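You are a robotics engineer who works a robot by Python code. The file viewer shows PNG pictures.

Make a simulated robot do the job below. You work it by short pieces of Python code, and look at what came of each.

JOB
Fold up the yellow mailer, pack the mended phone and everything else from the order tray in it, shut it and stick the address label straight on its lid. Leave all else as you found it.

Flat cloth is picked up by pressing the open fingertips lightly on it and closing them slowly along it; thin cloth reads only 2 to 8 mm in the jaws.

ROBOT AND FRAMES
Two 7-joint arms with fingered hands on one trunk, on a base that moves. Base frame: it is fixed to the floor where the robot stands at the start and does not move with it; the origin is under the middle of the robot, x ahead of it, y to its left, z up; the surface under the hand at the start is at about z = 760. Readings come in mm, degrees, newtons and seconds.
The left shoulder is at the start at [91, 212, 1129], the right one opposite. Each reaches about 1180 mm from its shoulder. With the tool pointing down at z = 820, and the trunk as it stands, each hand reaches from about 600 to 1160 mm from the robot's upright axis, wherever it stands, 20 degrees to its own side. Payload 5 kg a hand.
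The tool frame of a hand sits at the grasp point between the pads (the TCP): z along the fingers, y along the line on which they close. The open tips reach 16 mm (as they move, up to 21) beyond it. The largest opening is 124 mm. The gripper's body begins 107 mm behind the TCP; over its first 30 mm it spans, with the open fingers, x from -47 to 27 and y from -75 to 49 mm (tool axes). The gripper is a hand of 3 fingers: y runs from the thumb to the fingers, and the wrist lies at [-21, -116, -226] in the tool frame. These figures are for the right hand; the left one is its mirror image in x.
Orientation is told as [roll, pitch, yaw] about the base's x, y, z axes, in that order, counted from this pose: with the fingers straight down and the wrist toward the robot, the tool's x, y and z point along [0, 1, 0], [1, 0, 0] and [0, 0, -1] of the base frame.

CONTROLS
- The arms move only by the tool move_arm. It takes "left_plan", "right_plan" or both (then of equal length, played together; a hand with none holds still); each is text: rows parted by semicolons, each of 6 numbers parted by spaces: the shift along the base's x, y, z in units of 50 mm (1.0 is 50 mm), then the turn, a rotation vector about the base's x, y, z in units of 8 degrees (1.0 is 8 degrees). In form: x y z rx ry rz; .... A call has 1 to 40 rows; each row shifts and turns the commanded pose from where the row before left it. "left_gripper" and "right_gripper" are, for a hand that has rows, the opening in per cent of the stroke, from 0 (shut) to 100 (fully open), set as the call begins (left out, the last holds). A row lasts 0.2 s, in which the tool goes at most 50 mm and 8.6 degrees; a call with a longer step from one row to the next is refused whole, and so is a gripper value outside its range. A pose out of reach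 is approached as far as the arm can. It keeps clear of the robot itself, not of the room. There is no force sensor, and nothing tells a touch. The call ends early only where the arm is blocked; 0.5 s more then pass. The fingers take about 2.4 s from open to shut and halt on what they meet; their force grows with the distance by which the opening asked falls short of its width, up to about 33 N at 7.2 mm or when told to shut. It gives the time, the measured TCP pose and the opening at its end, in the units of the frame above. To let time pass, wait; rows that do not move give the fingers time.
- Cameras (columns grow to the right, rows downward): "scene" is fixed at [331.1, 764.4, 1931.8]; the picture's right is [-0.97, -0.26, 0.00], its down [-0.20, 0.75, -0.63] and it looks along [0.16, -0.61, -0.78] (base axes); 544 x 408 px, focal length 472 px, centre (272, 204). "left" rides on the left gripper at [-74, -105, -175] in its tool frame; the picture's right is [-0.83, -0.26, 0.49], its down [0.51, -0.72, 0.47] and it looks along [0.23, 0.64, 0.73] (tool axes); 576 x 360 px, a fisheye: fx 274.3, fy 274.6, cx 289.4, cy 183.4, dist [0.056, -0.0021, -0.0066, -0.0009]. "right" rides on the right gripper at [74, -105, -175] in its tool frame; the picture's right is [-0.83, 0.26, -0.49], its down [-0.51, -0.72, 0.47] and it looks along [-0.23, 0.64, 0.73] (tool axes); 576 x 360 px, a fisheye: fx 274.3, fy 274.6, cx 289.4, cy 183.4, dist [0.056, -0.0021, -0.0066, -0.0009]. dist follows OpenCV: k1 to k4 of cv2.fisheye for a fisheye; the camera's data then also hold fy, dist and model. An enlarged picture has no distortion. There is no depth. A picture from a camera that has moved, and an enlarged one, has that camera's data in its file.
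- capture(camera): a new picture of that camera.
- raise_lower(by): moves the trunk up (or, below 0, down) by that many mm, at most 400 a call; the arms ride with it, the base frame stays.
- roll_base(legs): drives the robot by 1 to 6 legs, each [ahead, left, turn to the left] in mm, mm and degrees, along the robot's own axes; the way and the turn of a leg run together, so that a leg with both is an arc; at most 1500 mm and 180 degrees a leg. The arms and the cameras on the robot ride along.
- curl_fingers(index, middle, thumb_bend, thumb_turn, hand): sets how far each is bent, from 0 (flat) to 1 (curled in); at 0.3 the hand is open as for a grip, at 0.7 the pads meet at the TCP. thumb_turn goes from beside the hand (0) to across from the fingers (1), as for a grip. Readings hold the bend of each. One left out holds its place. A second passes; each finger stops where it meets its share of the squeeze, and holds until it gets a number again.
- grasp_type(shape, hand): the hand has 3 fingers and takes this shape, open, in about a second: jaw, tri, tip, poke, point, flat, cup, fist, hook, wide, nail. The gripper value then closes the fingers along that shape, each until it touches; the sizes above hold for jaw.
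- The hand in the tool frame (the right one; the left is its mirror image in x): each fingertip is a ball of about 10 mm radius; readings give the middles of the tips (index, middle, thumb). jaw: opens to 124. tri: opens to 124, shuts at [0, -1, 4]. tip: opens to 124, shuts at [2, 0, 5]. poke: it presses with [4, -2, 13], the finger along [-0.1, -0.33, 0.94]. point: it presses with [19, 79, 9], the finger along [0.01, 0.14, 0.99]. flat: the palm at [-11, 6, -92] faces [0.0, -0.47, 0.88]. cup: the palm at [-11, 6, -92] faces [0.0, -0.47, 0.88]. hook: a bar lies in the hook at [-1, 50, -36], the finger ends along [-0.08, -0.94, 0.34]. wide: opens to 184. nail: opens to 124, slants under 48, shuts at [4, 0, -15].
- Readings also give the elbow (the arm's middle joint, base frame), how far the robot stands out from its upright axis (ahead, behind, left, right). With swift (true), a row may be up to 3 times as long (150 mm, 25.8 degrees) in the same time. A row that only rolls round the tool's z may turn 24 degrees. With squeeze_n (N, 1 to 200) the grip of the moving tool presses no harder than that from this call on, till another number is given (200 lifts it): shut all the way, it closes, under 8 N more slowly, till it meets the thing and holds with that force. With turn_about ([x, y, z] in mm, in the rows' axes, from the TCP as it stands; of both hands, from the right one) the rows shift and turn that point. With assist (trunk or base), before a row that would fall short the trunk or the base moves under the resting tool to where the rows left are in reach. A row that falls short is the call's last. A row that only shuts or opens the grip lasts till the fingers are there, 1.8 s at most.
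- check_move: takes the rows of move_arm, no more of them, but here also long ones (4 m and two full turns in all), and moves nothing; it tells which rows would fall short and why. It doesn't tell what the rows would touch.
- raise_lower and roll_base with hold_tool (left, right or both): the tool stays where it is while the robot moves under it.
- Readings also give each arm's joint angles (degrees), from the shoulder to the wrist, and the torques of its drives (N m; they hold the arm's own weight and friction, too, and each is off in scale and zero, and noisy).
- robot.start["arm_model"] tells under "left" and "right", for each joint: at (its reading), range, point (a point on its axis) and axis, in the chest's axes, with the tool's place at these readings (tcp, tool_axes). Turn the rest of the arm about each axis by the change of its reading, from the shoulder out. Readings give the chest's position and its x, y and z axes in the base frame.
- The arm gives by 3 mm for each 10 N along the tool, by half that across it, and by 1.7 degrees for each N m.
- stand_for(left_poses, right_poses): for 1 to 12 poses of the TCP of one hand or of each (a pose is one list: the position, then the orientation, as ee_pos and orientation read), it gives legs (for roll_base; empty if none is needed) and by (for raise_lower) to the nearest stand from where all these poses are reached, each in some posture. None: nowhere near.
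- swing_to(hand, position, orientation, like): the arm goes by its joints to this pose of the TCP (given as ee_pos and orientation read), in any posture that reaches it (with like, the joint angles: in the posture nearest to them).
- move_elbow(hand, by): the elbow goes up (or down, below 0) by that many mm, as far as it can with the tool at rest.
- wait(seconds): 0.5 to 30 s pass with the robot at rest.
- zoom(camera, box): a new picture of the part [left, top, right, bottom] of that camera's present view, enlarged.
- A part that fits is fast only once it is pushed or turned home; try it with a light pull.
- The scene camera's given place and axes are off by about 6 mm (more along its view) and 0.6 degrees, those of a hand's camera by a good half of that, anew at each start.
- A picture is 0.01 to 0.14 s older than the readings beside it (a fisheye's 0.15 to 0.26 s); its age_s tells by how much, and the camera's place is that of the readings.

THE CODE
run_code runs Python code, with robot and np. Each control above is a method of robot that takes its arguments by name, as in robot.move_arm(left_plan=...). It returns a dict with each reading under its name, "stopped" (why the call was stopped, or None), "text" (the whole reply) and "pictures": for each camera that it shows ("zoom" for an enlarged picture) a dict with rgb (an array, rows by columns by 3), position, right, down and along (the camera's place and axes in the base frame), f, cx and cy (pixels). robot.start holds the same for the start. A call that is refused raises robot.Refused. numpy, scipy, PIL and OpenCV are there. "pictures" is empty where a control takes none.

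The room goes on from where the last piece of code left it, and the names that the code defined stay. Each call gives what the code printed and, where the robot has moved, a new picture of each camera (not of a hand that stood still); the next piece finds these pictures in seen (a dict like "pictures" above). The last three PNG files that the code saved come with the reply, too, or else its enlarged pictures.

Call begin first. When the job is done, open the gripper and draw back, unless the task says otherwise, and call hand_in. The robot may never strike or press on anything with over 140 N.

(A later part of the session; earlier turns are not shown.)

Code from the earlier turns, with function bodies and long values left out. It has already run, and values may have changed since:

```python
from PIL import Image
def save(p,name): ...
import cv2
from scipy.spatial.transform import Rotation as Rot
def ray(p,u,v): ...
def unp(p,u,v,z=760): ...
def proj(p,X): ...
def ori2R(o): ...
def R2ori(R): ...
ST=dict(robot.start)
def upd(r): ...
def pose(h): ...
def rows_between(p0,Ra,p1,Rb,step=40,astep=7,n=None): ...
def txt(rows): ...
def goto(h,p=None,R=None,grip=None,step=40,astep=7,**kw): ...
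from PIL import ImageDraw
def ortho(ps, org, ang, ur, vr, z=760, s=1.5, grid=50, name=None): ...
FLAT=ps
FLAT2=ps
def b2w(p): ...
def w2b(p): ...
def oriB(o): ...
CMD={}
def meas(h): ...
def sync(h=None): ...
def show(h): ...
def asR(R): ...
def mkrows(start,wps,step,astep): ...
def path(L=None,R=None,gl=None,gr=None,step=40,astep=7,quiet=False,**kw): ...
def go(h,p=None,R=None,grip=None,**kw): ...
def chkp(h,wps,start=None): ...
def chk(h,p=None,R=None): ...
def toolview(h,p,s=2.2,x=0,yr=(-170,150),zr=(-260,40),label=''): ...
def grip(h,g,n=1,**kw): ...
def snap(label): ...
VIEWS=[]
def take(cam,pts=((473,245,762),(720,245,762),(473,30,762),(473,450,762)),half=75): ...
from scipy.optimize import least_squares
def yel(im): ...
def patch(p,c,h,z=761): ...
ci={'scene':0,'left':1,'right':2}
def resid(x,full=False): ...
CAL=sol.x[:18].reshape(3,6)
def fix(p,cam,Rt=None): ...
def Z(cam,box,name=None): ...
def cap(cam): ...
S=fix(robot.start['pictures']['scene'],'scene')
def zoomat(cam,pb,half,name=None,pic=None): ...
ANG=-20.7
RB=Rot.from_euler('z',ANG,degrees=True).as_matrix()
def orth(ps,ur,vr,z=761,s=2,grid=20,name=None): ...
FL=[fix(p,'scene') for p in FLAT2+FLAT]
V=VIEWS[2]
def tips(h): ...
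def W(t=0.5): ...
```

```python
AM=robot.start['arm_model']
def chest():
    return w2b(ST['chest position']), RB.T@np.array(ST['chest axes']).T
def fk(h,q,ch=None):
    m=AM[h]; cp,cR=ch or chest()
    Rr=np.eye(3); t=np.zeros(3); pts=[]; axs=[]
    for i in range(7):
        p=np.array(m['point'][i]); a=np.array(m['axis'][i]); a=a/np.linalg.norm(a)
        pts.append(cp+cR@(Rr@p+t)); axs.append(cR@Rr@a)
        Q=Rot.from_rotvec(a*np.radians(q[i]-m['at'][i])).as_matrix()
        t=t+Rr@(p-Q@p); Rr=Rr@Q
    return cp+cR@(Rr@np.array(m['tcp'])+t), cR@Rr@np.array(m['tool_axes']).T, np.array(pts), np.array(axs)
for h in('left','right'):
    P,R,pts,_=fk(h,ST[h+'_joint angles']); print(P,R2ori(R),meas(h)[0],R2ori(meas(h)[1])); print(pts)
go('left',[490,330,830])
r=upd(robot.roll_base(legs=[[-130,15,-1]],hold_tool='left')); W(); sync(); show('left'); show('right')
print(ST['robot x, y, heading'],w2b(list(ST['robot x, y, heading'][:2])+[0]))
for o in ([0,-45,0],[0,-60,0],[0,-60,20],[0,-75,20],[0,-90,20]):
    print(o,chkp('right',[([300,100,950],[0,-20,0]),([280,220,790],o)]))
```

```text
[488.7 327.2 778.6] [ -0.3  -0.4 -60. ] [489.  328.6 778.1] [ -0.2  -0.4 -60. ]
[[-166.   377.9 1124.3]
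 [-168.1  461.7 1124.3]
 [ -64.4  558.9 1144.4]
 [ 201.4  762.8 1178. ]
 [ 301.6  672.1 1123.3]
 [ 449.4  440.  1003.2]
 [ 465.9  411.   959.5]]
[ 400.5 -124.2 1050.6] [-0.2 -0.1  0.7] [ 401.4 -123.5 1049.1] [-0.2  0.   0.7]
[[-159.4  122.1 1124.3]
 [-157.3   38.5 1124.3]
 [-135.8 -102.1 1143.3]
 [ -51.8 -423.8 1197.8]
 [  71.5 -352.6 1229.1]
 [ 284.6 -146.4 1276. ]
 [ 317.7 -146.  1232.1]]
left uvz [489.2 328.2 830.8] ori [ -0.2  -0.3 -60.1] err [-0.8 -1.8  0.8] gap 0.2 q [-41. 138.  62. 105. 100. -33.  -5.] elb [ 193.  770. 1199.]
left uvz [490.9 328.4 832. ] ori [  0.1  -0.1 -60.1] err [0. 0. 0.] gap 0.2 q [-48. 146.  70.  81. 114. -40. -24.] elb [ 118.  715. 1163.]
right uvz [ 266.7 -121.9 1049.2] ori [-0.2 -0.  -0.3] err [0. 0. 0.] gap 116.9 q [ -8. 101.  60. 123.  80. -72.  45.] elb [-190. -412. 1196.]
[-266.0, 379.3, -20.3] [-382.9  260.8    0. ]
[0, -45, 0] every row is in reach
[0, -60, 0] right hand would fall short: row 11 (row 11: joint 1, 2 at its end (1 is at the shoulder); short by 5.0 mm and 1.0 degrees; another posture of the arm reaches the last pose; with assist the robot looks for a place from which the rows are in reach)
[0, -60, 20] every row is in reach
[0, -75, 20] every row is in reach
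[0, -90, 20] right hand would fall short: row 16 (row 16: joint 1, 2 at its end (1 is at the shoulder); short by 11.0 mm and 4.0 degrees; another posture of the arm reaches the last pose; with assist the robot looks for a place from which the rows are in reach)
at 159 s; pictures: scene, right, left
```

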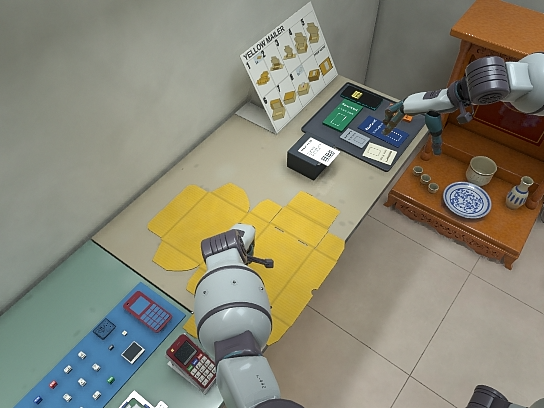

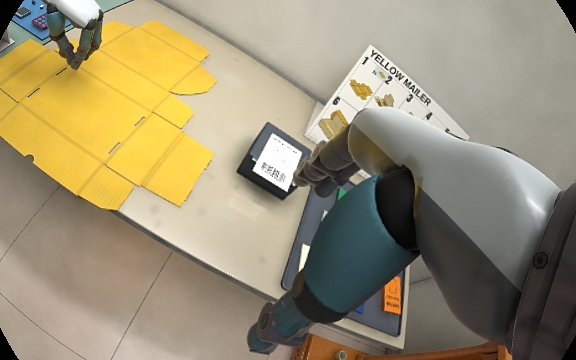

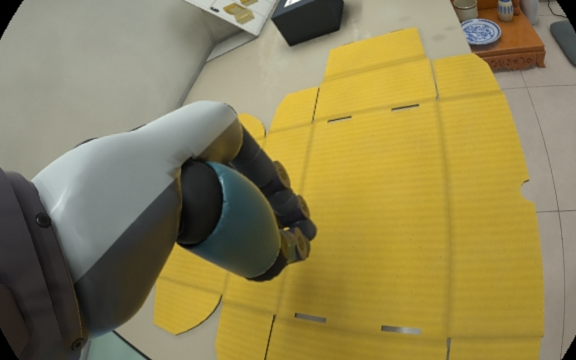

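```python
# box model: local a (front->back), b (left), origin floor centre
BOX=dict(u=455.5,v=269.2,z=760.8,yaw=0.0,F=0,B=0,eFL=0,eFR=0,eBL=0,eBR=0,SL=0,SR=0,tL=0,tR=0,IL=0,IR=0,lid=0,tuck=0,wL=0,wR=0)
def hinge(p,ax,deg):
    T=np.eye(4); Q=Rot.from_rotvec(np.array(ax,float)*np.radians(deg)).as_matrix(); T[:3,:3]=Q; T[:3,3]=np.array(p)-Q@np.array(p); return T
def boxT(B):
    T={}; T0=np.eye(4); T0[:3,:3]=Rot.from_euler('xyz',[B.get('roll',0),B.get('pitch',0),B['yaw']],degrees=True).as_matrix(); T0[:3,3]=[B['u'],B['v'],B['z']]
    T['floor']=T0
    T['F']=T0@hinge([-78,0,0],[0,1,0],B['F']); T['B']=T0@hinge([78,0,0],[0,-1,0],B['B'])
    T['lid']=T['B']@hinge([158,0,0],[0,-1,0],B['lid']); T['tuck']=T['lid']@hinge([312.5,0,0],[0,-1,0],B['tuck'])
    for n,s in(('L',1),('R',-1)):
        T['eF'+n]=T['F']@hinge([0,s*120.7,0],[s,0,0],B['eF'+n]); T['eB'+n]=T['B']@hinge([0,s*120.7,0],[s,0,0],B['eB'+n])
        T['S'+n]=T0@hinge([0,s*123,0],[s,0,0],B['S'+n]); T['t'+n]=T['S'+n]@hinge([0,s*202.5,0],[s,0,0],B['t'+n]); T['I'+n]=T['t'+n]@hinge([0,s*208.5,0],[s,0,0],B['I'+n])
        T['w'+n]=T['lid']@hinge([0,s*111.5,0],[s,0,0],B['w'+n])
    return T
POLY={'floor':[(-78,-123),(78,-123),(78,123),(-78,123)],'F':[(-78,-120.7),(-78,120.7),(-157.5,120.7),(-157.5,-120.7)],'B':[(78,-120.7),(78,120.7),(158,120.7),(158,-120.7)],
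 'lid':[(158,-111.5),(158,111.5),(312.5,111.5),(312.5,-111.5)],'tuck':[(312.5,-108),(312.5,108),(365,108),(379,102),(385,88),(385,-88),(379,-102),(365,-108)]}
for n,s in(('L',1),('R',-1)):
    m=lambda P:[(a,s*b) for a,b in P]
    POLY['eF'+n]=m([(-83,120.7),(-83,192),(-87,195.7),(-140,195.7),(-152.5,171),(-155.5,120.7)])
    POLY['eB'+n]=m([(83,120.7),(83,192),(87,195.7),(140,195.7),(152.5,171),(155.5,120.7)])
    POLY['S'+n]=m([(-81,123),(81,123),(81,202.5),(-81,202.5)]); POLY['t'+n]=m([(-77,202.5),(77,202.5),(77,208.5),(-77,208.5)])
    POLY['I'+n]=m([(-77,208.5),(77,208.5),(73.5,285.5),(-73.5,285.5)])
    POLY['w'+n]=m([(160,111.5),(162,124),(176,147),(204,169),(226,182),(281.5,182),(306,111.5)])
def bp(k,a,b,B=None,n=0): return (boxT(B or BOX)[k]@np.array([a,b,n,1.]))[:3]
def boxpolys(B):
    T=boxT(B); return {k:np.array([(T[k]@np.array([a,b,0,1.]))[:3] for a,b in P]) for k,P in POLY.items()}
def overlay(p,B=None,name=None,keys=None,scale=1,pts=None,hands=False):
    I=Image.fromarray(p['rgb']); I=I.resize((int(I.width*scale),int(I.height*scale)),Image.BICUBIC); d=ImageDraw.Draw(I,'RGBA')
    for k,P in boxpolys(B or BOX).items():
        if keys is not None and k not in keys: continue
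        P=np.vstack([P,P[:1]]); Q=np.vstack([np.linspace(P[i],P[i+1],8) for i in range(len(P)-1)])
        uv=proj(p,Q@RB.T)*scale; d.line([tuple(x) for x in uv],fill=(255,0,0,150) if k[0] in 'fFBSl' else (0,0,255,150))
    pts=list(pts) if pts is not None else []
    if hands: pts+=list(tips('left'))+list(tips('right'))
    for q in pts:
        x,y=proj(p,b2w(q))[0]*scale; d.ellipse([x-2,y-2,x+2,y+2],fill=(0,255,0,255))
    if name: I.save(name)
    return np.array(I)
def curl(h,n=1,**k):
    for i in range(n): r=upd(robot.curl_fingers(hand=h,**k))
    return r
def tcp_for(tip_b,o,off): return np.array(tip_b,float)-asR(o)@np.array(off,float)
go('left',[470,345,800]); go('left',[470,345,776],step=10)
curl('right',2,index=0.1,middle=0.1,thumb_bend=0.68,thumb_turn=1)
TH=np.array(ST['right_fingertips'][2]); print(ST['right_fingertips'])
o=[0,-65,15]
path(R=[([280,100,950],[0,-20,0]),(tcp_for([255,215,790],o,TH),o),(tcp_for([270,215,738],o,TH),o)])
W(); print(tips('right'))
overlay(zoomat('scene',(380,250,770),80),name='a.png',hands=True);
```

```text
left uvz [468.8 344.1 798.5] ori [  0.1  -0.1 -60.1] err [-1.2 -0.9 -1.5] gap 0.2 q [-50. 144.  68.  85. 111. -37. -23.] elb [ 114.  732. 1155.]
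left uvz [469.7 344.6 778.3] ori [  0.1  -0.2 -60.2] err [-0.3 -0.4  2.3] gap 0.2 q [-51. 144.  67.  84. 111. -35. -24.] elb [ 113.  729. 1144.]
[[12.1, 104.9, -15.0], [-14.6, 113.1, -8.9], [-2.5, -28.5, 6.9]]
right uvz [276.9 218.8 766.4] ori [  0.3 -65.1  14.8] err [ 2.  -0.1 -0.3] gap 125.4 q [-67. 144.  44. 123. -53. -97. 125.] elb [  99. -208. 1031.]
[[303.3 238.  868.2]
 [318.9 214.5 873. ]
 [270.  214.  733.4]]
at 171 s; pictures: scene, right, left, a.png
```

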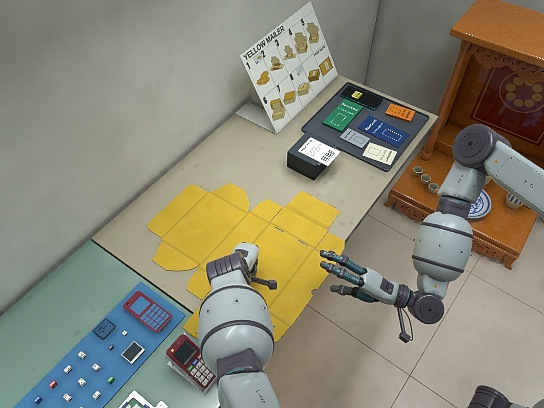

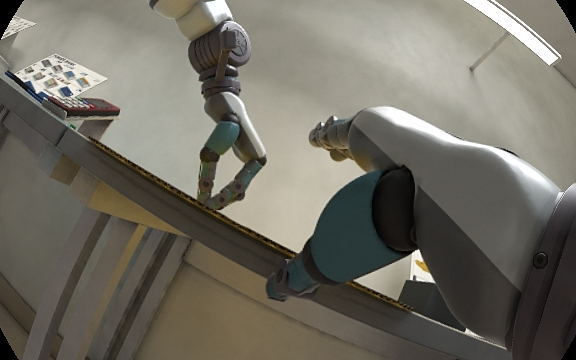

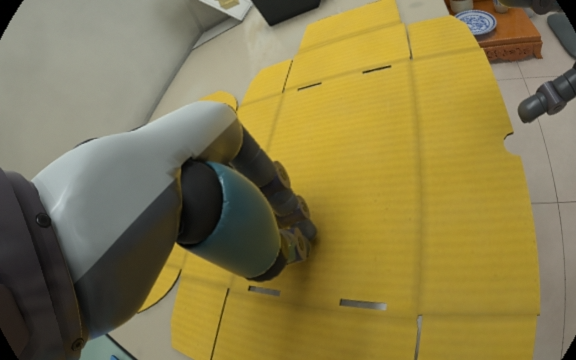

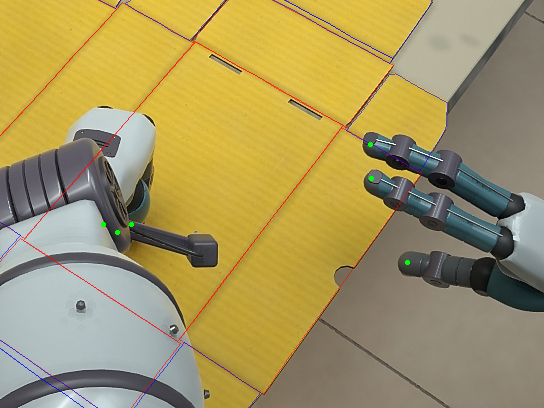

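```python
def arcF(deg,r=62,off=12,v=215):
    return bp('F',-78-r,v-BOX['v'],dict(BOX,F=deg),n=-off)
TH=np.array(ST['right_fingertips'][2])
wp=[(tcp_for([298,215,738],o,TH),o),(tcp_for([300,215,765],o,TH),o),(tcp_for([304,215,780],o,TH),o)]
path(R=wp,step=8); W(); print(tips('right'))
overlay(cap('left'),dict(BOX,F=22),name='a.png',hands=True,scale=1.5);
```

```text
right uvz [310.1 219.3 813.2] ori [  0.2 -64.9  14.8] err [-0.6 -0.3 -0.2] gap 142.0 q [-61. 142.  46. 125. -48. -92. 124.] elb [ 100. -220. 1068.]
[[337.3 238.8 914.8]
 [352.9 215.3 919.6]
 [296.1 215.3 765.4]]
at 174 s; pictures: scene, right, a.png
```

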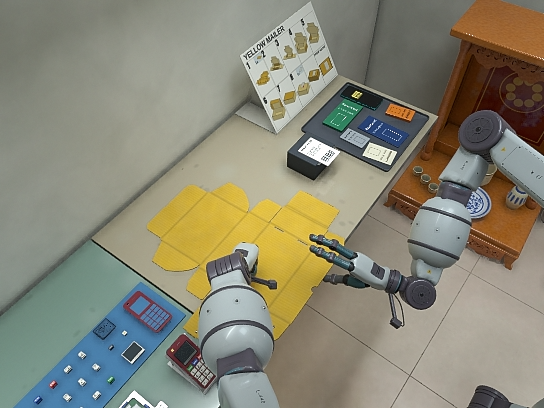

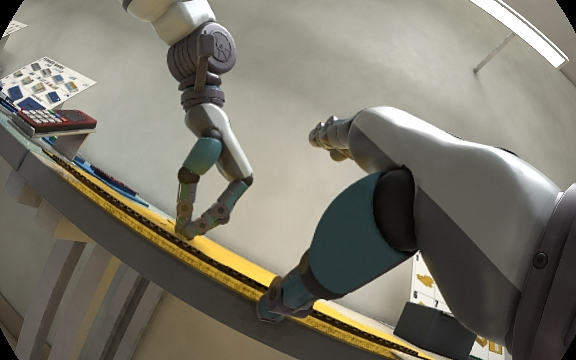

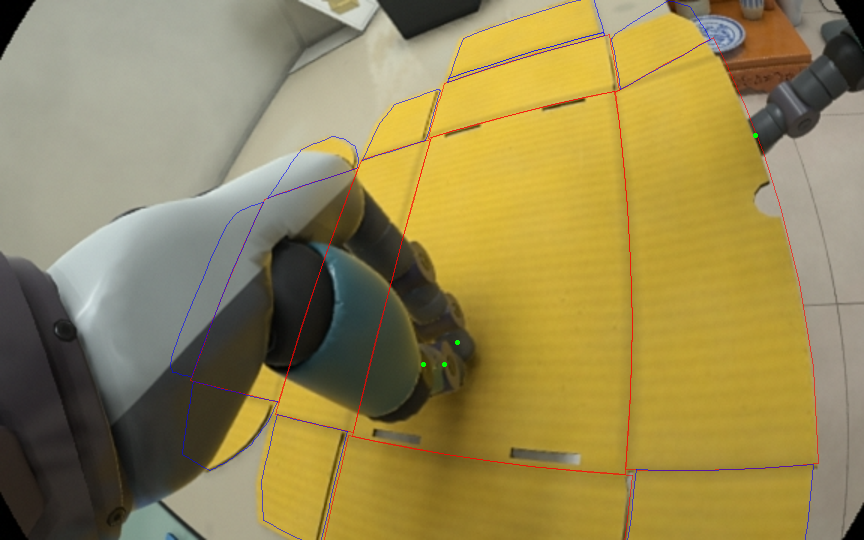

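```python
show('left'); print(ST['right_bend'],ST['right_fingertips'],ST['right_joint torques'],ST['left_joint torques'], tips('left'))
a=overlay(zoomat('right',(340,440,770),45),dict(BOX,F=12))
b=overlay(zoomat('right',(330,230,770),45),dict(BOX,F=12),hands=True)
c=overlay(zoomat('left',(380,140,770),50),dict(BOX,F=12))
Image.fromarray(np.hstack([a,b,c])).save('a.png')
```

```text
left uvz [469.9 343.5 778.4] ori [  0.1  -0.4 -60. ] err [-0.1 -1.5  2.4] gap 0.2 q [-52. 144.  67.  84. 111. -35. -24.] elb [ 112.  731. 1146.]
[0.09, 0.1, 0.33, 0.99] [[12.1, 104.9, -15.0], [-14.6, 113.1, -8.9], [-0.1, -49.8, 6.8]] [34.6, -1.64, 12.52, 5.22, -2.09, -1.58, 0.19] [32.67, -2.74, 12.95, -4.09, 0.75, -0.21, -0.5] [[464.6 334.7 774.5]
 [482.5 348.4 775.7]
 [468.4 347.9 777.3]]
at 174 s; pictures: a.png
```

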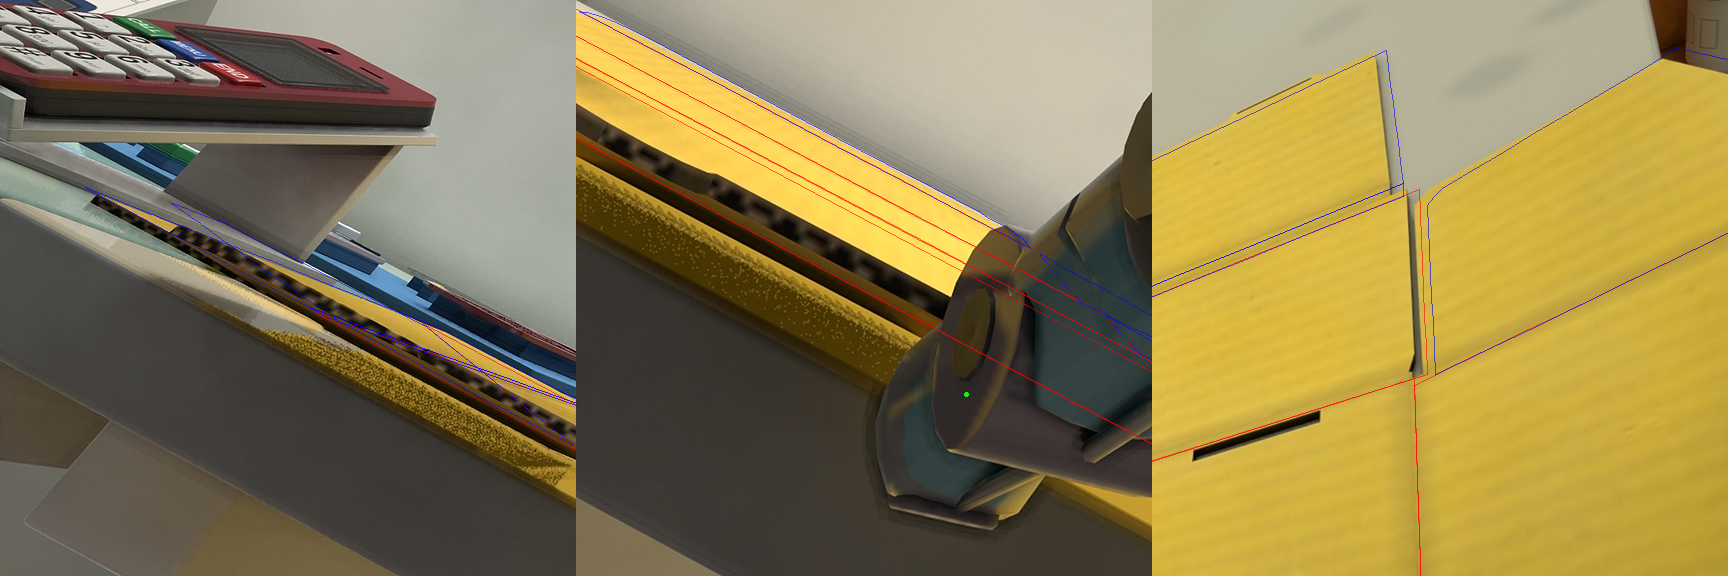

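```python
def hit(p,x,y,axis,val):
    o,d=ray(p,x,y); o=w2b(o); d=w2b(d); return o+d*(val-o[axis])/d[axis]
def tri(*obs):
    A=np.zeros((3,3)); b=np.zeros(3); L=[]
    for p,x,y in obs:
        o,d=ray(p,x,y); o=w2b(o); d=w2b(d); M=np.eye(3)-np.outer(d,d); A+=M; b+=M@o; L.append((M,o))
    X=np.linalg.solve(A,b); return X,np.array([np.linalg.norm(M@(X-o)) for M,o in L])
pr=zoomat('right',(330,230,770),45); print(w2b(pr['position']))
print('edge top',hit(pr,136,172,0,298),'edge bottom',hit(pr,130,195,0,298),'table edge',hit(pr,100,265,0,317),'nail',hit(pr,370,515,1,215))
a=overlay(zoomat('left',(300,215,765),35),dict(BOX,F=8),hands=True)
b=overlay(zoomat('scene',(300,215,765),45),dict(BOX,F=8),hands=True,scale=576/408)
Image.fromarray(np.hstack([a,b])).save('a.png')
```

```text
[ 99.2 238.8 793.2]
edge top [298.  255.5 774.1] edge bottom [298.  254.8 771.4] table edge [317.  255.3 759.8] nail [270.1 215.  758. ]
at 174 s; pictures: a.png
```

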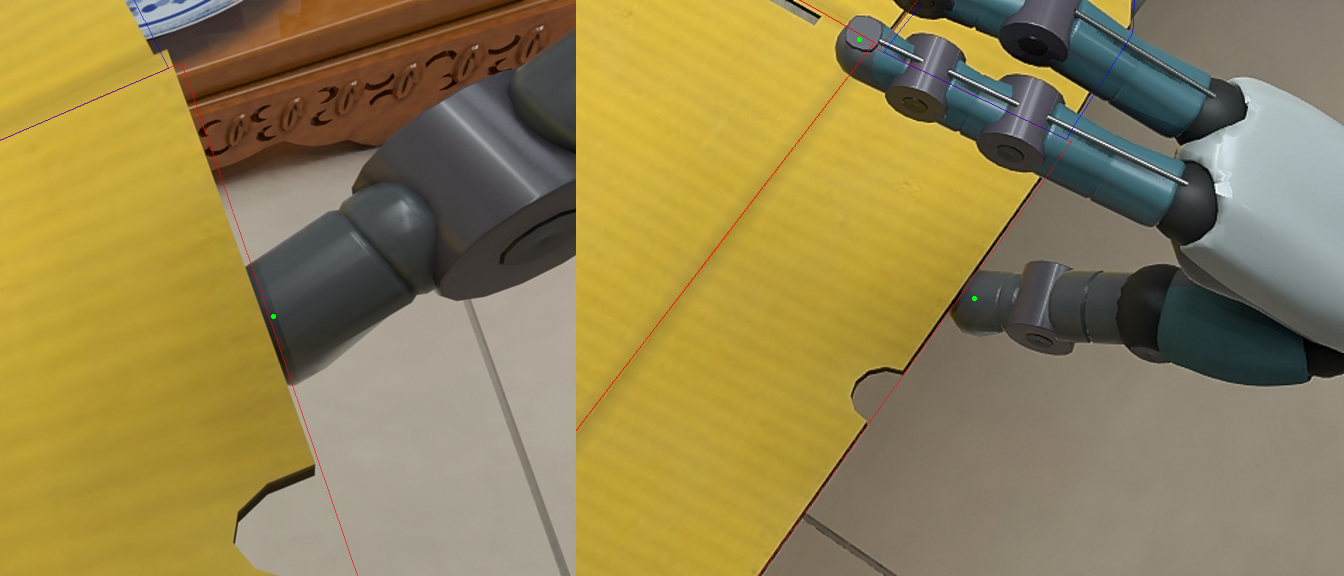

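```python
W(1.0); print(ST['right_bend'],ST['right_fingertips'])
path(R=[(tcp_for([296,215,745],o,TH),o),(tcp_for([270,215,740],o,TH),o)],step=10); W(1); print(ST['right_bend'],ST['right_fingertips'],ST['right_joint torques'])
overlay(zoomat('right',(300,269,762),30),dict(BOX,F=0),name='a.png',keys=['F']);
```

```text
[0.09, 0.1, 0.33, 1.0] [[12.1, 104.9, -15.0], [-14.6, 113.1, -8.9], [2.4, -50.4, 6.8]]
right uvz [275.2 219.9 773.9] ori [  0.1 -65.   14.9] err [-1.5  0.3  0.5] gap 140.1 q [-66. 143.  44. 124. -52. -97. 124.] elb [ 102. -215. 1030.]
[0.09, 0.1, 0.33, 1.0] [[12.1, 104.9, -15.0], [-14.6, 113.1, -8.9], [-12.0, -47.9, 5.3]] [32.18, -1.51, 11.11, 7.29, -1.6, -1.37, 0.18]
at 178 s; pictures: scene, right, a.png
```

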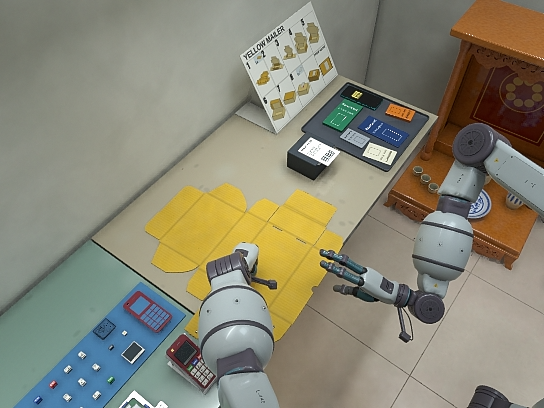

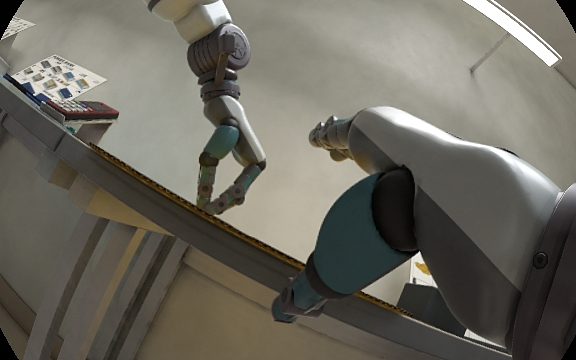

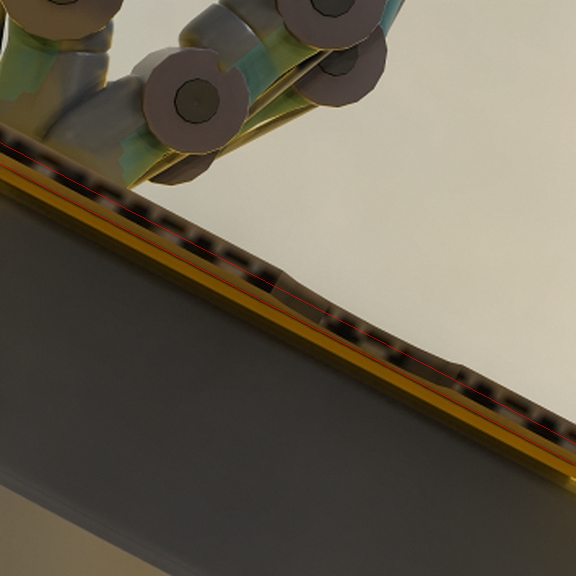

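```python
go('right',tcp_for([240,215,760],o,TH),o)
for i in range(2):
    W(1); print('wait',ST['right_bend'],ST['right_fingertips'][2])
for i in range(3):
    curl('right',thumb_bend=0.68,thumb_turn=1); print('curl',ST['right_bend'],ST['right_fingertips'][2])
def inpoly(P,q):
    from matplotlib.path import Path
    return Path(P).contains_points(q)
def inpoly(P,q):
    P=np.array(P,float); x,y=q[:,0],q[:,1]; ins=np.zeros(len(q),bool)
    for i in range(len(P)):
        a,b=P[i],P[(i+1)%len(P)]
        if a[1]==b[1]: continue
        ins^=((a[1]>y)!=(b[1]>y))&(x<(b[0]-a[0])*(y-a[1])/(b[1]-a[1])+a[0])
    return ins
# free (cut) edges and creases, sampled
def samples(keys=None,sp=6):
    out=[]
    for k,P in POLY.items():
        if keys is not None and k not in keys: continue
        P=np.array(P,float)
        for i in range(len(P)):
            a,b=P[i],P[(i+1)%len(P)]; L=np.linalg.norm(b-a)
            if L<8: continue
            for f in (np.arange(int(L/sp))+.5)/int(L/sp): out.append((k,a+(b-a)*f,(b-a)/L))
    return out
def spts(B,sm):
    T=boxT(B); X=np.zeros((len(sm[0]),3)); D=np.zeros_like(X)
    for k in set(sm[0]):
        m=sm[0]==k; X[m]=sm[1][m]@T[k][:3,:2].T+T[k][:3,3]; D[m]=sm[2][m]@T[k][:3,:2].T
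    return X,D
def visible(B,X,c):
    T=boxT(B); vis=np.ones(len(X),bool)
    for k,P in POLY.items():
        Ti=np.linalg.inv(T[k]); x=X@Ti[:3,:3].T+Ti[:3,3]; cc=Ti[:3,:3]@c+Ti[:3,3]
        t=x[:,2]/(x[:,2]-cc[2]+1e-9); q=x+(cc-x)*t[:,None]
        vis&=~((t>0)&(t<1)&(t*np.linalg.norm(cc-x,axis=1)>4)&inpoly(P,q[:,:2]))
    return vis
def fit(pics,free,B=None,keys=None,rng=(14,9,6,4,3,2.5),verbose=True):
    B=dict(B or BOX); s_=samples(keys); sm=(np.array([a[0] for a in s_]),np.array([a[1] for a in s_]),np.array([a[2] for a in s_]))
    G=[]
    for p in pics:
        f=cv2.GaussianBlur(p['rgb'].astype(np.float32),(0,0),1.0); y=yel(f); g=np.log(f[...,:2].mean(2)+20)
        G.append((y,g))
    for it,rg in enumerate(rng):
        X,D=spts(B,sm); M=[]
        for p,(y,g) in zip(pics,G):
            c=w2b(p['position']); uv=proj(p,X@RB.T); t=proj(p,(X+D)@RB.T)-uv
            tl=np.linalg.norm(t,axis=1); n=np.stack([-t[:,1],t[:,0]],1)/tl[:,None]
            sc=p['f']/np.linalg.norm(X-c,axis=1); H,Wd=y.shape
            ok=visible(B,X,c)&(uv[:,0]>8)&(uv[:,0]<Wd-8)&(uv[:,1]>8)&(uv[:,1]<H-8)&(tl>0.2*sc)&(((X-c)@w2b(p['along']))>0)
            idx=np.where(ok)[0]
            if len(idx)==0: M.append(None); continue
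            k=np.linspace(-1,1,41)[None,:]*np.maximum(rg*sc[idx],3)[:,None]
            def smp(im,off):
                q=(uv[idx,None,:]+n[idx,None,:]*(k+off)[...,None]-.5).astype(np.float32); return cv2.remap(im,q[...,0],q[...,1],cv2.INTER_LINEAR,borderMode=cv2.BORDER_REPLICATE)
            y1,y2=smp(y,-1.2),smp(y,1.2)
            e=(np.abs(y1-y2)+1.2*np.minimum(np.abs(smp(g,-1.2)-smp(g,1.2)),0.25))*(np.maximum(smp(y,-2.5),smp(y,2.5))>0.55)
            e=e*(1-0.3*np.linspace(-1,1,41)**2)
            j=e.argmax(1); ee=e.max(1); good=(ee>0.07)&(j>0)&(j<40)
            idx2=idx[good]; M.append((idx2,uv[idx2]+n[idx2]*k[good,j[good]][:,None],n[idx2],sc[idx2],np.minimum(ee[good]/0.25,1)))
        x0=np.array([B.get(k,0) for k in free],float)
        def res(x):
            X,_=spts(dict(B,**dict(zip(free,x))),sm); o=[]
            for p,m in zip(pics,M):
                if m is None or len(m[0])==0: continue
                o.append(((proj(p,X[m[0]]@RB.T)-m[1])*m[2]).sum(1)/m[3]*m[4])
            return np.concatenate(o+[(x-x0)*0.05])
        s=least_squares(res,x0,loss='cauchy',f_scale=max(0.7,rg/4),max_nfev=12,diff_step=None); B.update({k:round(float(v),2) for k,v in zip(free,s.x)})
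    if verbose: print('fit',{k:round(B[k],1) for k in free},'n',len(s.fun),'med',round(float(np.median(np.abs(s.fun))),2))
    return B
pz=zoomat('scene',(530,270,762),125); pl=cap('left')
BOX=fit([pz,pl],['u','v','yaw'],dict(BOX,yaw=3))
overlay(pz,name='a.png',scale=1.5);
```

```text
right uvz [246.5 218.8 795.9] ori [  0.1 -64.9  14.9] err [-0.2 -0.7  2.5] gap 140.1 q [-65. 142.  44. 129. -53. -99. 121.] elb [  95. -220. 1039.]
wait [0.09, 0.1, 0.33, 1.0] [-12.0, -47.9, 5.3]
wait [0.09, 0.1, 0.33, 1.0] [-12.0, -47.9, 5.3]
curl [0.09, 0.1, 0.33, 1.0] [-4.2, -34.4, 8.4]
curl [0.09, 0.1, 0.33, 1.0] [-3.9, -32.6, 7.5]
curl [0.09, 0.1, 0.33, 1.0] [-3.9, -32.6, 7.5]
fit {'u': 459.0, 'v': 266.4, 'yaw': 2.1} n 1270 med 0.66
at 183 s; pictures: scene, right, a.png
```

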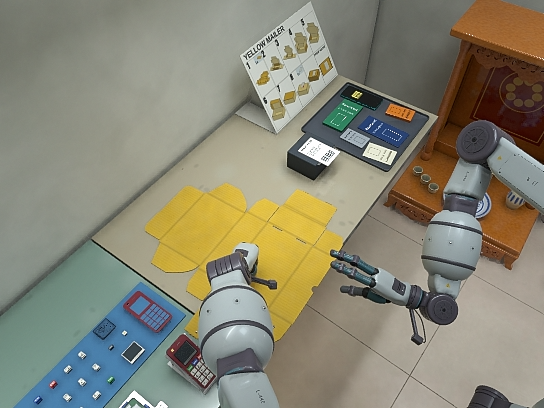

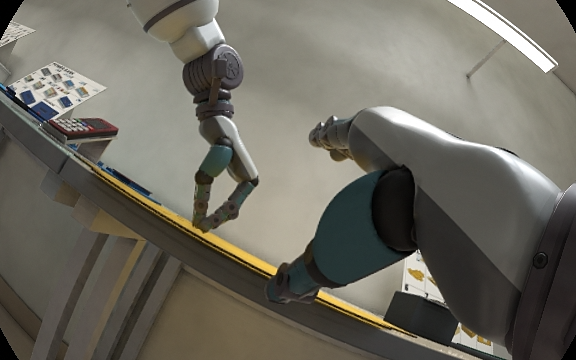

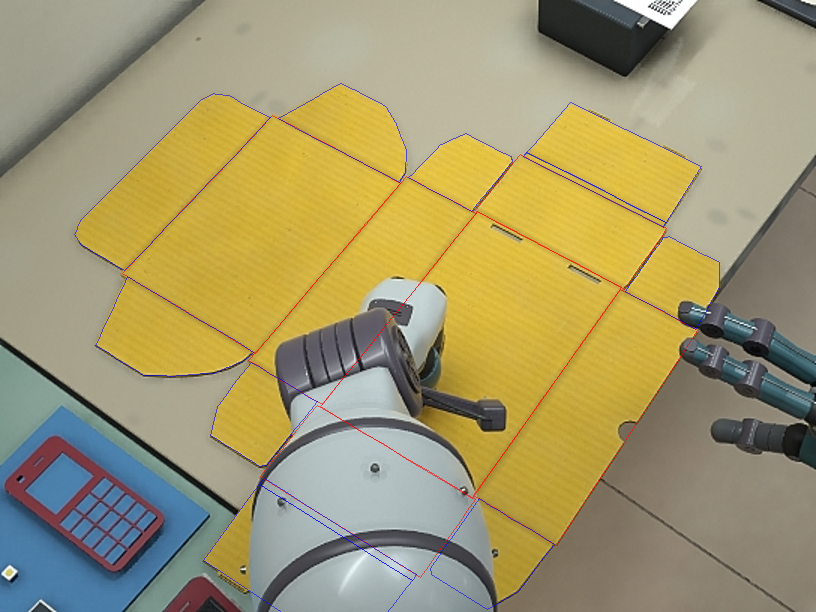

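```python
def ik(h,p,R,q0,ch=None):
    R=asR(R); lim=np.array(AM[h]['range'],float); ch=ch or chest()
    def f(q):
        P,Q,_,_=fk(h,q,ch); return np.r_[P-p,Rot.from_matrix(Q@R.T).as_rotvec(degrees=True)*3,(q-q0)*0.005]
    s=least_squares(f,np.clip(q0,lim[:,0]+1,lim[:,1]-1),bounds=(lim[:,0],lim[:,1]),max_nfev=60)
    return s.x,np.linalg.norm(s.fun[:6])
def postures(h,p,R,n=25,ch=None):
    lim=np.array(AM[h]['range'],float); out=[]; rg=np.random.default_rng(0)
    for i in range(n):
        q,e=ik(h,np.array(p,float),R,rg.uniform(lim[:,0],lim[:,1]),ch)
        if e<1: out.append((np.min(np.minimum(q-lim[:,0],lim[:,1]-q)),q,fk(h,q,ch)[2][3]))
    out.sort(key=lambda a:-a[0]); return out
for y in(-70,-80,-90): print(y,chkp('left',[([470,345,820],None),([455,280,820],[0,0,y]),([455,280,778],None)]))
for m,q,e in postures('left',[455,280,778],[0,0,-90])[:12]: print(round(m),q.round(),e.round())
for oo in([0,-80,15],[0,-90,25],[0,-100,30]):print(oo,chkp('right',[([290,290,740],oo),([400,290,830],[0,-50,25])]))
```

```text
-70 left hand would fall short: row 4 (row 4: joint 1, 2 at its end (1 is at the shoulder); short by 32.0 mm and 0.0 degrees; another posture of the arm reaches the last pose; with assist the robot looks for a place from which the rows are in reach)
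-80 left hand would fall short: row 4, 5 (row 4: joint 2 at its end (1 is at the shoulder); short by 18.0 mm and 5.0 degrees; another posture of the arm reaches the last pose; with assist the robot looks for a place from which the rows are in reach)
-90 left hand would fall short: row 4, 5, 6 (row 4: joint 2 at its end (1 is at the shoulder); short by 10.0 mm and 4.0 degrees; another posture of the arm reaches the last pose; with assist the robot looks for a place from which the rows are in reach)
49 [118.  28. -95.  73. -62.  57. 123.] [ 140.  675. 1076.]
48 [115.  29. -91.  73. -66.  59. 124.] [ 138.  676. 1061.]
47 [ 121.   28. -100.   73.  -57.   54.  121.] [ 143.  673. 1097.]
24 [ 87.  15. -35.  73.  71. -91. -54.] [ 97. 580. 868.]
20 [ 85.  12. -29.  73.  65. -95. -56.] [ 92. 557. 853.]
17 [ 83.   9. -24.  73.  61. -98. -58.] [ 88. 534. 841.]
16 [  83.    7.  -22.   73. -121.   99.  122.] [ 87. 526. 838.]
14 [ 138.   20. -133.   73.  -19.   42.  101.] [ 157.  618. 1215.]
0 [ 144.   14. -147.   73.    2.   41.   88.] [ 159.  572. 1257.]
0 [  80.  -15.   10.   73. -158.  115.  103.] [ 69. 363. 832.]
[0, -80, 15] right hand would fall short: row 1, 2, 3 (row 1: joint 1, 2 at its end (1 is at the shoulder); short by 9.0 mm and 1.0 degrees; another posture of the arm reaches the last pose; with assist the robot looks for a place from which the rows are in reach)
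[0, -90, 25] right hand would fall short: row 2, 3, 4 (row 2: joint 1, 2 at its end (1 is at the shoulder); short by 24.0 mm and 6.0 degrees; another posture of the arm reaches the last pose; with assist the robot looks for a place from which the rows are in reach)
[0, -100, 30] right hand would fall short: row 2, 3, 4, 5 (row 2: joint 1, 2 at its end (1 is at the shoulder); short by 17.0 mm and 6.0 degrees; another posture of the arm reaches the last pose; with assist the robot looks for a place from which the rows are in reach)
at 183 s; pictures: scene
```

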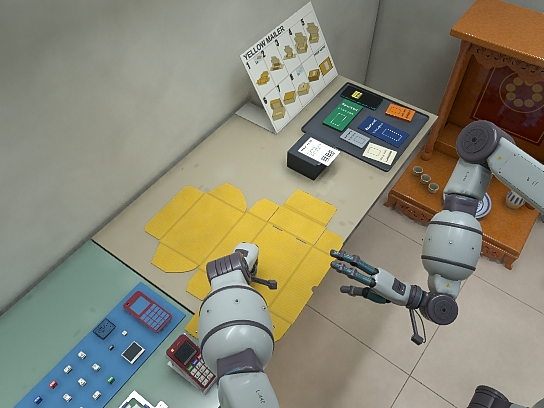

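```python
def swing(h,p,R,like):
    R=asR(R)
    r=upd(robot.swing_to(hand=h,position=list(map(float,b2w(p))),orientation=list(map(float,R2ori(RB@R))),like=list(map(float,like))))
    W(); CMD[h]=(np.array(p,float),R); show(h); return r
go('left',[470,360,900],step=20); go('left',[420,480,1050],[0,0,-30])
path(R=[([220,100,900],[0,-45,10]),([250,-50,1000],[0,-30,10])])
for h,p,oo in(('left',[420,480,1050],[0,0,-30]),('right',[250,-50,1000],[0,-30,10])):
    for m,q,e in postures(h,p,oo,40)[:14]: print(h,round(m),q.round(),e.round())
```

```text
left uvz [470.3 360.3 899.1] ori [  0.2  -0.2 -60. ] err [ 0.3  0.3 -0.9] gap 0.2 q [-43. 142.  70.  86. 115. -44. -23.] elb [  95.  747. 1204.]
left uvz [ 423.3  476.9 1050.3] ori [ -0.1   0.4 -30. ] err [ 3.3 -3.1  0.3] gap 0.2 q [-20. 130.  59. 100. 102. -49.  16.] elb [ -17.  824. 1306.]
clock: 189.4
right hand out of reach, approached as far as the arm can: row 4 (row 4: joint 4 at its end (1 is at the shoulder); short by 23.0 mm and 3.0 degrees)
right joints allow a turn about the tool's z of: [0.0, -120.0]
wanted right [ 250.  -50. 1000.]
right uvz [230.4 139.7 863.2] ori [  0.1 -52.   11.7] err [0. 0. 0.] gap 126.6 q [-50. 127.  41. 144. -37. -87. 117.] elb [  24. -317. 1133.]
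left 39 [119.  52. -64. 100.  80. -76.  16.] [  25.  832. 1112.]
left 36 [134.  54. -85. 100.  87. -66.  18.] [   7.  844. 1182.]
left 33 [111.  49. -54. 100.  76. -82.  15.] [  35.  819. 1075.]
left 26 [103.  44. -41. 100.  70. -89.  13.] [  51.  791. 1025.]
left 19 [ 98.  39. -32. 100.  64. -96.  10.] [ 63. 763. 989.]
left 17 [-49. 126.  99. 100.  86. -68.  17.] [  10.  843. 1169.]
left 13 [-11. 134.  45. 100. 110. -41.  13.] [ -30.  801. 1358.]
left 12 [  94.   32.  -22.  100.   57. -103.    6.] [ 79. 717. 949.]
left 10 [ -7. 137.  39. 100. 116. -37.  10.] [ -34.  784. 1385.]
left 10 [ 140.   54.  -94.  100.  -90.   62. -162.] [  -0.  844. 1212.]
left 10 [ 136.   54.  -88.  100.  -92.   64. -162.] [   4.  844. 1193.]
left 9 [ -26.  128.   68.  100.  -82.   53. -163.] [ -14.  835. 1272.]
left 8 [  92.   28.  -17.  100.   53. -107.    3.] [ 86. 690. 931.]
left 7 [  92.   26.  -15.  100.   51. -108.    2.] [ 90. 678. 924.]
right 2 [-45.  89.  81. 142.  35. -47.  64.] [-262. -428. 1127.]
right 2 [-10.  88.  47. 142.  36. -47.  63.] [-261. -428. 1118.]
right 2 [ 52.  26.  18. 142.  39. -93.   7.] [-128. -170.  734.]
right 2 [ 12.  87.  25. 142.  37. -49.  61.] [-261. -428. 1103.]
right 2 [ 28.  82.  12. 142.  39. -52.  55.] [-258. -424. 1064.]
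right 2 [ 35. 109.  -9. 142.  19. -37.  92.] [-254. -403. 1280.]
right 2 [ 49.  96. -15. 142.  32. -43.  72.] [-262. -426. 1173.]
right 2 [ 33. 114.  -9. 142.  14. -36. 100.] [-249. -390. 1314.]
right 2 [ 32. 119. -10. 142.   8. -34. 110.] [-241. -371. 1352.]
right 2 [ 66.  93. -31. 142.  34. -45.  67.] [-262. -428. 1148.]
right 2 [ 88.  92. -53. 142.  34. -46.  66.] [-262. -428. 1137.]
right 2 [106.  91. -70. 142.  35. -46.  65.] [-262. -428. 1132.]
right 2 [ 23. 144. -15. 142. -23. -38. 155.] [-183. -240. 1494.]
right 2 [110.  91. -75. 142.  35. -46.  65.] [-262. -428. 1131.]
at 190 s; pictures: scene, right, left
```

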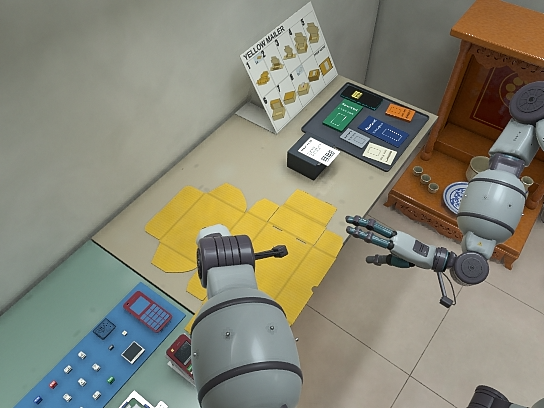

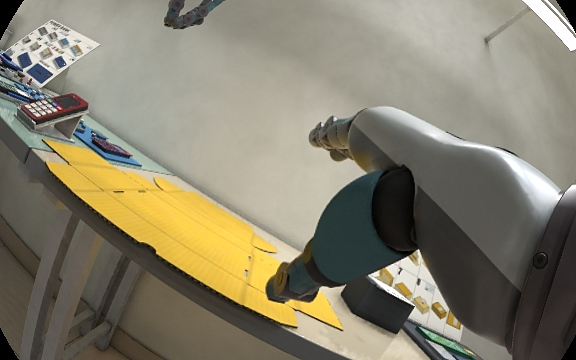

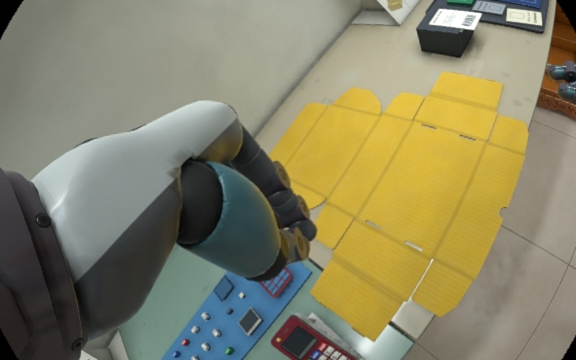

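```python
path(R=[([330,100,950],[0,-30,15]),([420,20,1050],[0,0,30])])
swing('left',[420,480,1050],[0,0,-30],[119,52,-64,100,80,-76,16])
swing('right',[420,20,1050],[0,0,30],[119,52,-64,100,80,-76,16])
for y in(-70,-80,-90): print(y,chkp('left',[([455,280,860],[0,0,y]),([455,280,778],None)]))
for oo in([0,-80,15],[0,-90,25],[0,-100,30]):print(oo,chkp('right',[([270,200,850],[0,-40,25]),([290,290,740],oo),([400,290,830],[0,-50,25])]))
```

```text
right uvz [ 420.9   19.9 1048.9] ori [ 0.3  0.1 30. ] err [ 0.9 -0.1 -1.1] gap 126.6 q [ -4. 136.  34. 100. 120. -36.   6.] elb [ -43. -267. 1390.]
left uvz [ 420.8  480.  1050. ] ori [ -0.   -0.1 -30. ] err [0.8 0.  0. ] gap 0.2 q [117.  51. -62. 100.  79. -78.  16.] elb [  29.  832. 1103.]
right uvz [ 420.    20.2 1050. ] ori [ 0.1 -0.1 30. ] err [-0.   0.2  0. ] gap 126.6 q [116.  54. -61. 100.  80. -77.  14.] elb [  18. -317. 1102.]
-70 every row is in reach
-80 every row is in reach
-90 every row is in reach
[0, -80, 15] every row is in reach
[0, -90, 25] every row is in reach
[0, -100, 30] every row is in reach
at 212 s; pictures: scene, right, left
```

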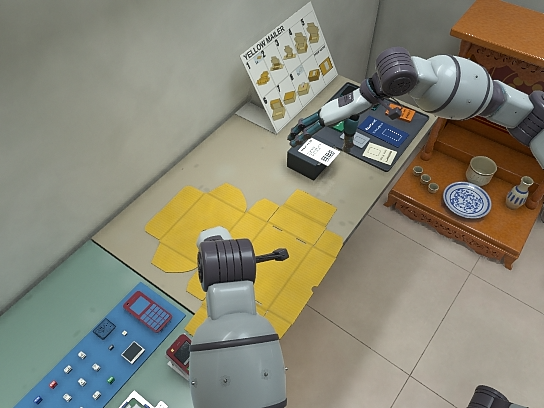

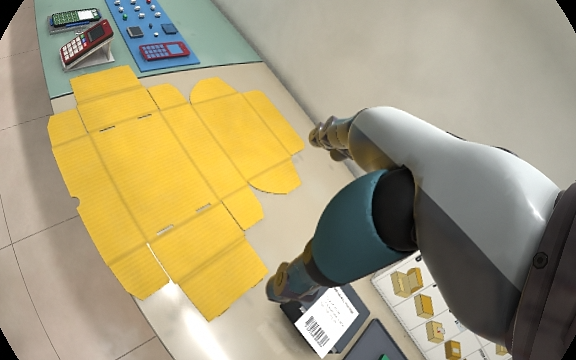

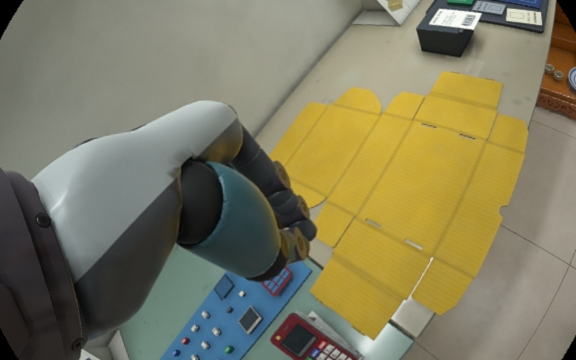

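```python
go('left',[462,275,860],[0,0,-88],grip=100); grip('left',100,4)
go('left',[462,275,785],step=20); W(); print(tips('left'))
for z in (780,777,774,772):
    go('left',[462,275,z],quiet=True); W()
    print(z,meas('left')[0],tips('left')[:,2],np.array(ST['left_joint torques']),ST['left_fingertips'])
    if meas('left')[0][2]-z>2.5: break
go('left',CMD['left'][0]+[-22,-30,0],[0,0,-90],step=6); W()
pr=cap('right'); pl=cap('left'); pz=zoomat('scene',(530,270,762),125)
BOX=fit([pz,pl,pr],['u','v','yaw'],dict(BOX,u=BOX['u']-22,v=BOX['v']-30,yaw=0),rng=(25,14,9,6,4,3))
overlay(pr,name='a.png',scale=1.5); print(tips('left'))
```

```text
left uvz [461.7 274.7 860.3] ori [ -0.2   0.  -87.9] err [-0.3 -0.3  0.3] gap 121.6 q [107.  26. -65.  74.  96. -76. -46.] elb [ 132.  659. 1008.]
left uvz [463.  276.  783.6] ori [ -0.2  -0.1 -87.6] err [ 1.   1.  -1.4] gap 121.6 q [102.  26. -66.  72.  94. -72. -50.] elb [124. 654. 972.]
[[457.4 205.5 778. ]
 [482.1 205.1 778.4]
 [459.9 349.6 780.5]]
780 [464.2 277.1 779.9] [774.8 775.2 777.3] [38.5 -1.4 15.6  1.6  2.2  0.5 -0.3] [[-8.8, 70.4, 5.1], [15.8, 71.8, 4.7], [-0.3, -73.5, 2.6]]
777 [462.7 277.2 777.6] [773.  773.4 774.6] [36.7 -1.8 13.7  1.5  1.6  0.  -0.3] [[-8.8, 70.4, 5.1], [15.8, 71.8, 4.7], [-0.2, -73.0, 2.5]]
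774 [462.8 276.5 777.8] [773.7 774.6 774.3] [34.5 -1.  13.5  0.9  1.2 -0.5 -0.6] [[-8.8, 70.4, 5.1], [16.3, 72.1, 4.2], [-0.2, -73.0, 2.5]]
left uvz [440.8 244.9 778. ] ori [  0.1  -0.8 -89.8] err [ 0.8 -0.1  4. ] gap 121.5 q [101.  25. -67.  75.  94. -70. -49.] elb [125. 650. 966.]
fit {'u': 458.9, 'v': 266.4, 'yaw': 2.0} n 1809 med 0.77
[[432.1 174.6 774.1]
 [456.4 172.9 773.9]
 [440.2 318.  774.7]]
at 222 s; pictures: scene, left, a.png
```

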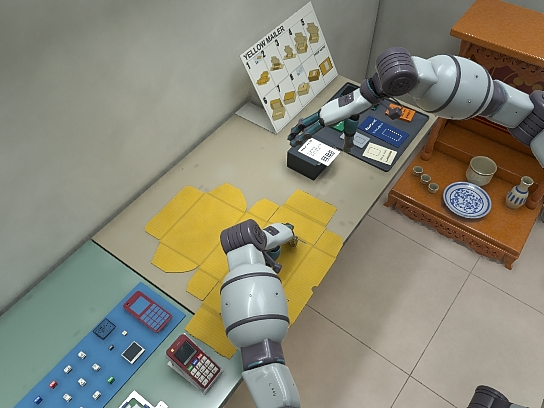

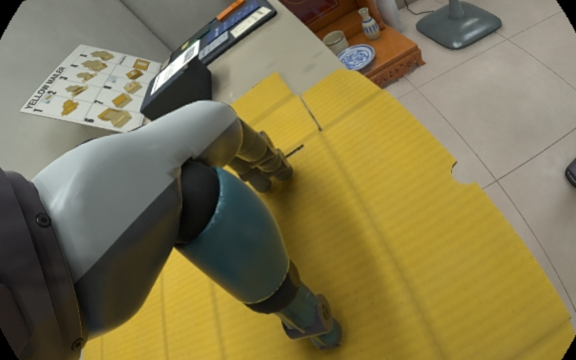

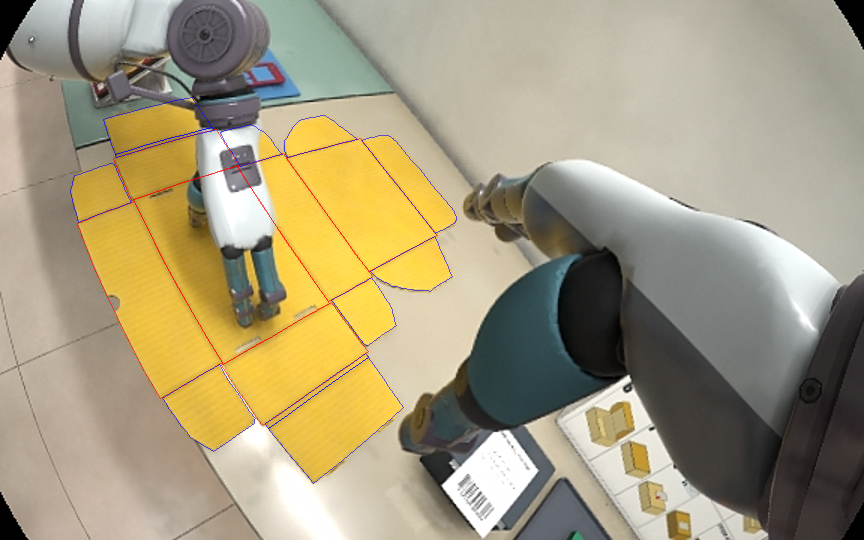

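```python
go('left',CMD['left'][0]+[0,0,14],step=10); go('left',[462,275,788],[0,0,-88],step=20); go('left',[462,275,773],step=8)
upd(robot.grasp_type(shape='poke',hand='right')); W(1.5); print(ST['right_fingertips'])
PK=np.array([4.7,0.4,4.2])
o=[0,-100,15]
wp=[([290,150,900],[0,-35,25]),(tcp_for([265,228,790],o,PK),o),(tcp_for([275,228,742],o,PK),o)]
print(chkp('right',wp))
path(R=wp); W(); print(tips('right'),ST['right_fingertips'])
path(R=[(tcp_for([301,228,742],o,PK),o),(tcp_for([301,228,775],o,PK),o)],step=8); W(); print(tips('right'),ST['right_fingertips'])
overlay(cap('left'),dict(BOX,F=18),name='a.png',hands=True,scale=1.5);
```

```text
left uvz [439.3 246.8 787.4] ori [  0.   -0.1 -89.9] err [-0.7  1.8 -0.6] gap 121.7 q [102.  25. -67.  76.  94. -71. -48.] elb [124. 652. 972.]
left uvz [459.1 274.4 788.1] ori [ -0.2  -0.2 -88. ] err [-2.9 -0.6  0.1] gap 121.7 q [102.  26. -66.  73.  94. -72. -50.] elb [125. 654. 974.]
left uvz [461.9 274.6 776. ] ori [  0.2  -0.9 -88.1] err [-0.1 -0.4  3. ] gap 121.7 q [101.  25. -65.  72.  94. -71. -51.] elb [121. 656. 966.]
[[4.1, 1.3, 4.5], [-12.7, -4.4, -55.2], [9.4, -4.3, -49.6]]
every row is in reach
right uvz [272.9 222.  741.1] ori [ 179.4  -79.7 -164.5] err [ 0.7 -0.4  0.2] gap 0.0 q [  46.   32.  -58.   97. -126.  -70.  140.] elb [-183. -177.  720.]
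[[274.8 228.1 743. ]
 [224.5 195.7 727.4]
 [224.1 218.5 728.5]] [[5.5, 1.1, 3.6], [-12.7, -4.4, -55.2], [9.4, -4.3, -49.6]]
right uvz [297.3 222.8 774.2] ori [ 179.6  -80.1 -164.8] err [-1.   0.3  0.3] gap 0.0 q [  48.   32.  -56.   99. -123.  -66.  139.] elb [-168. -181.  728.]
[[299.5 228.8 773.2]
 [248.6 196.7 760.3]
 [248.3 219.4 761.4]] [[5.4, -1.8, 3.6], [-12.7, -4.4, -55.2], [9.4, -4.3, -49.6]]
at 235 s; pictures: scene, right, left, a.png
```

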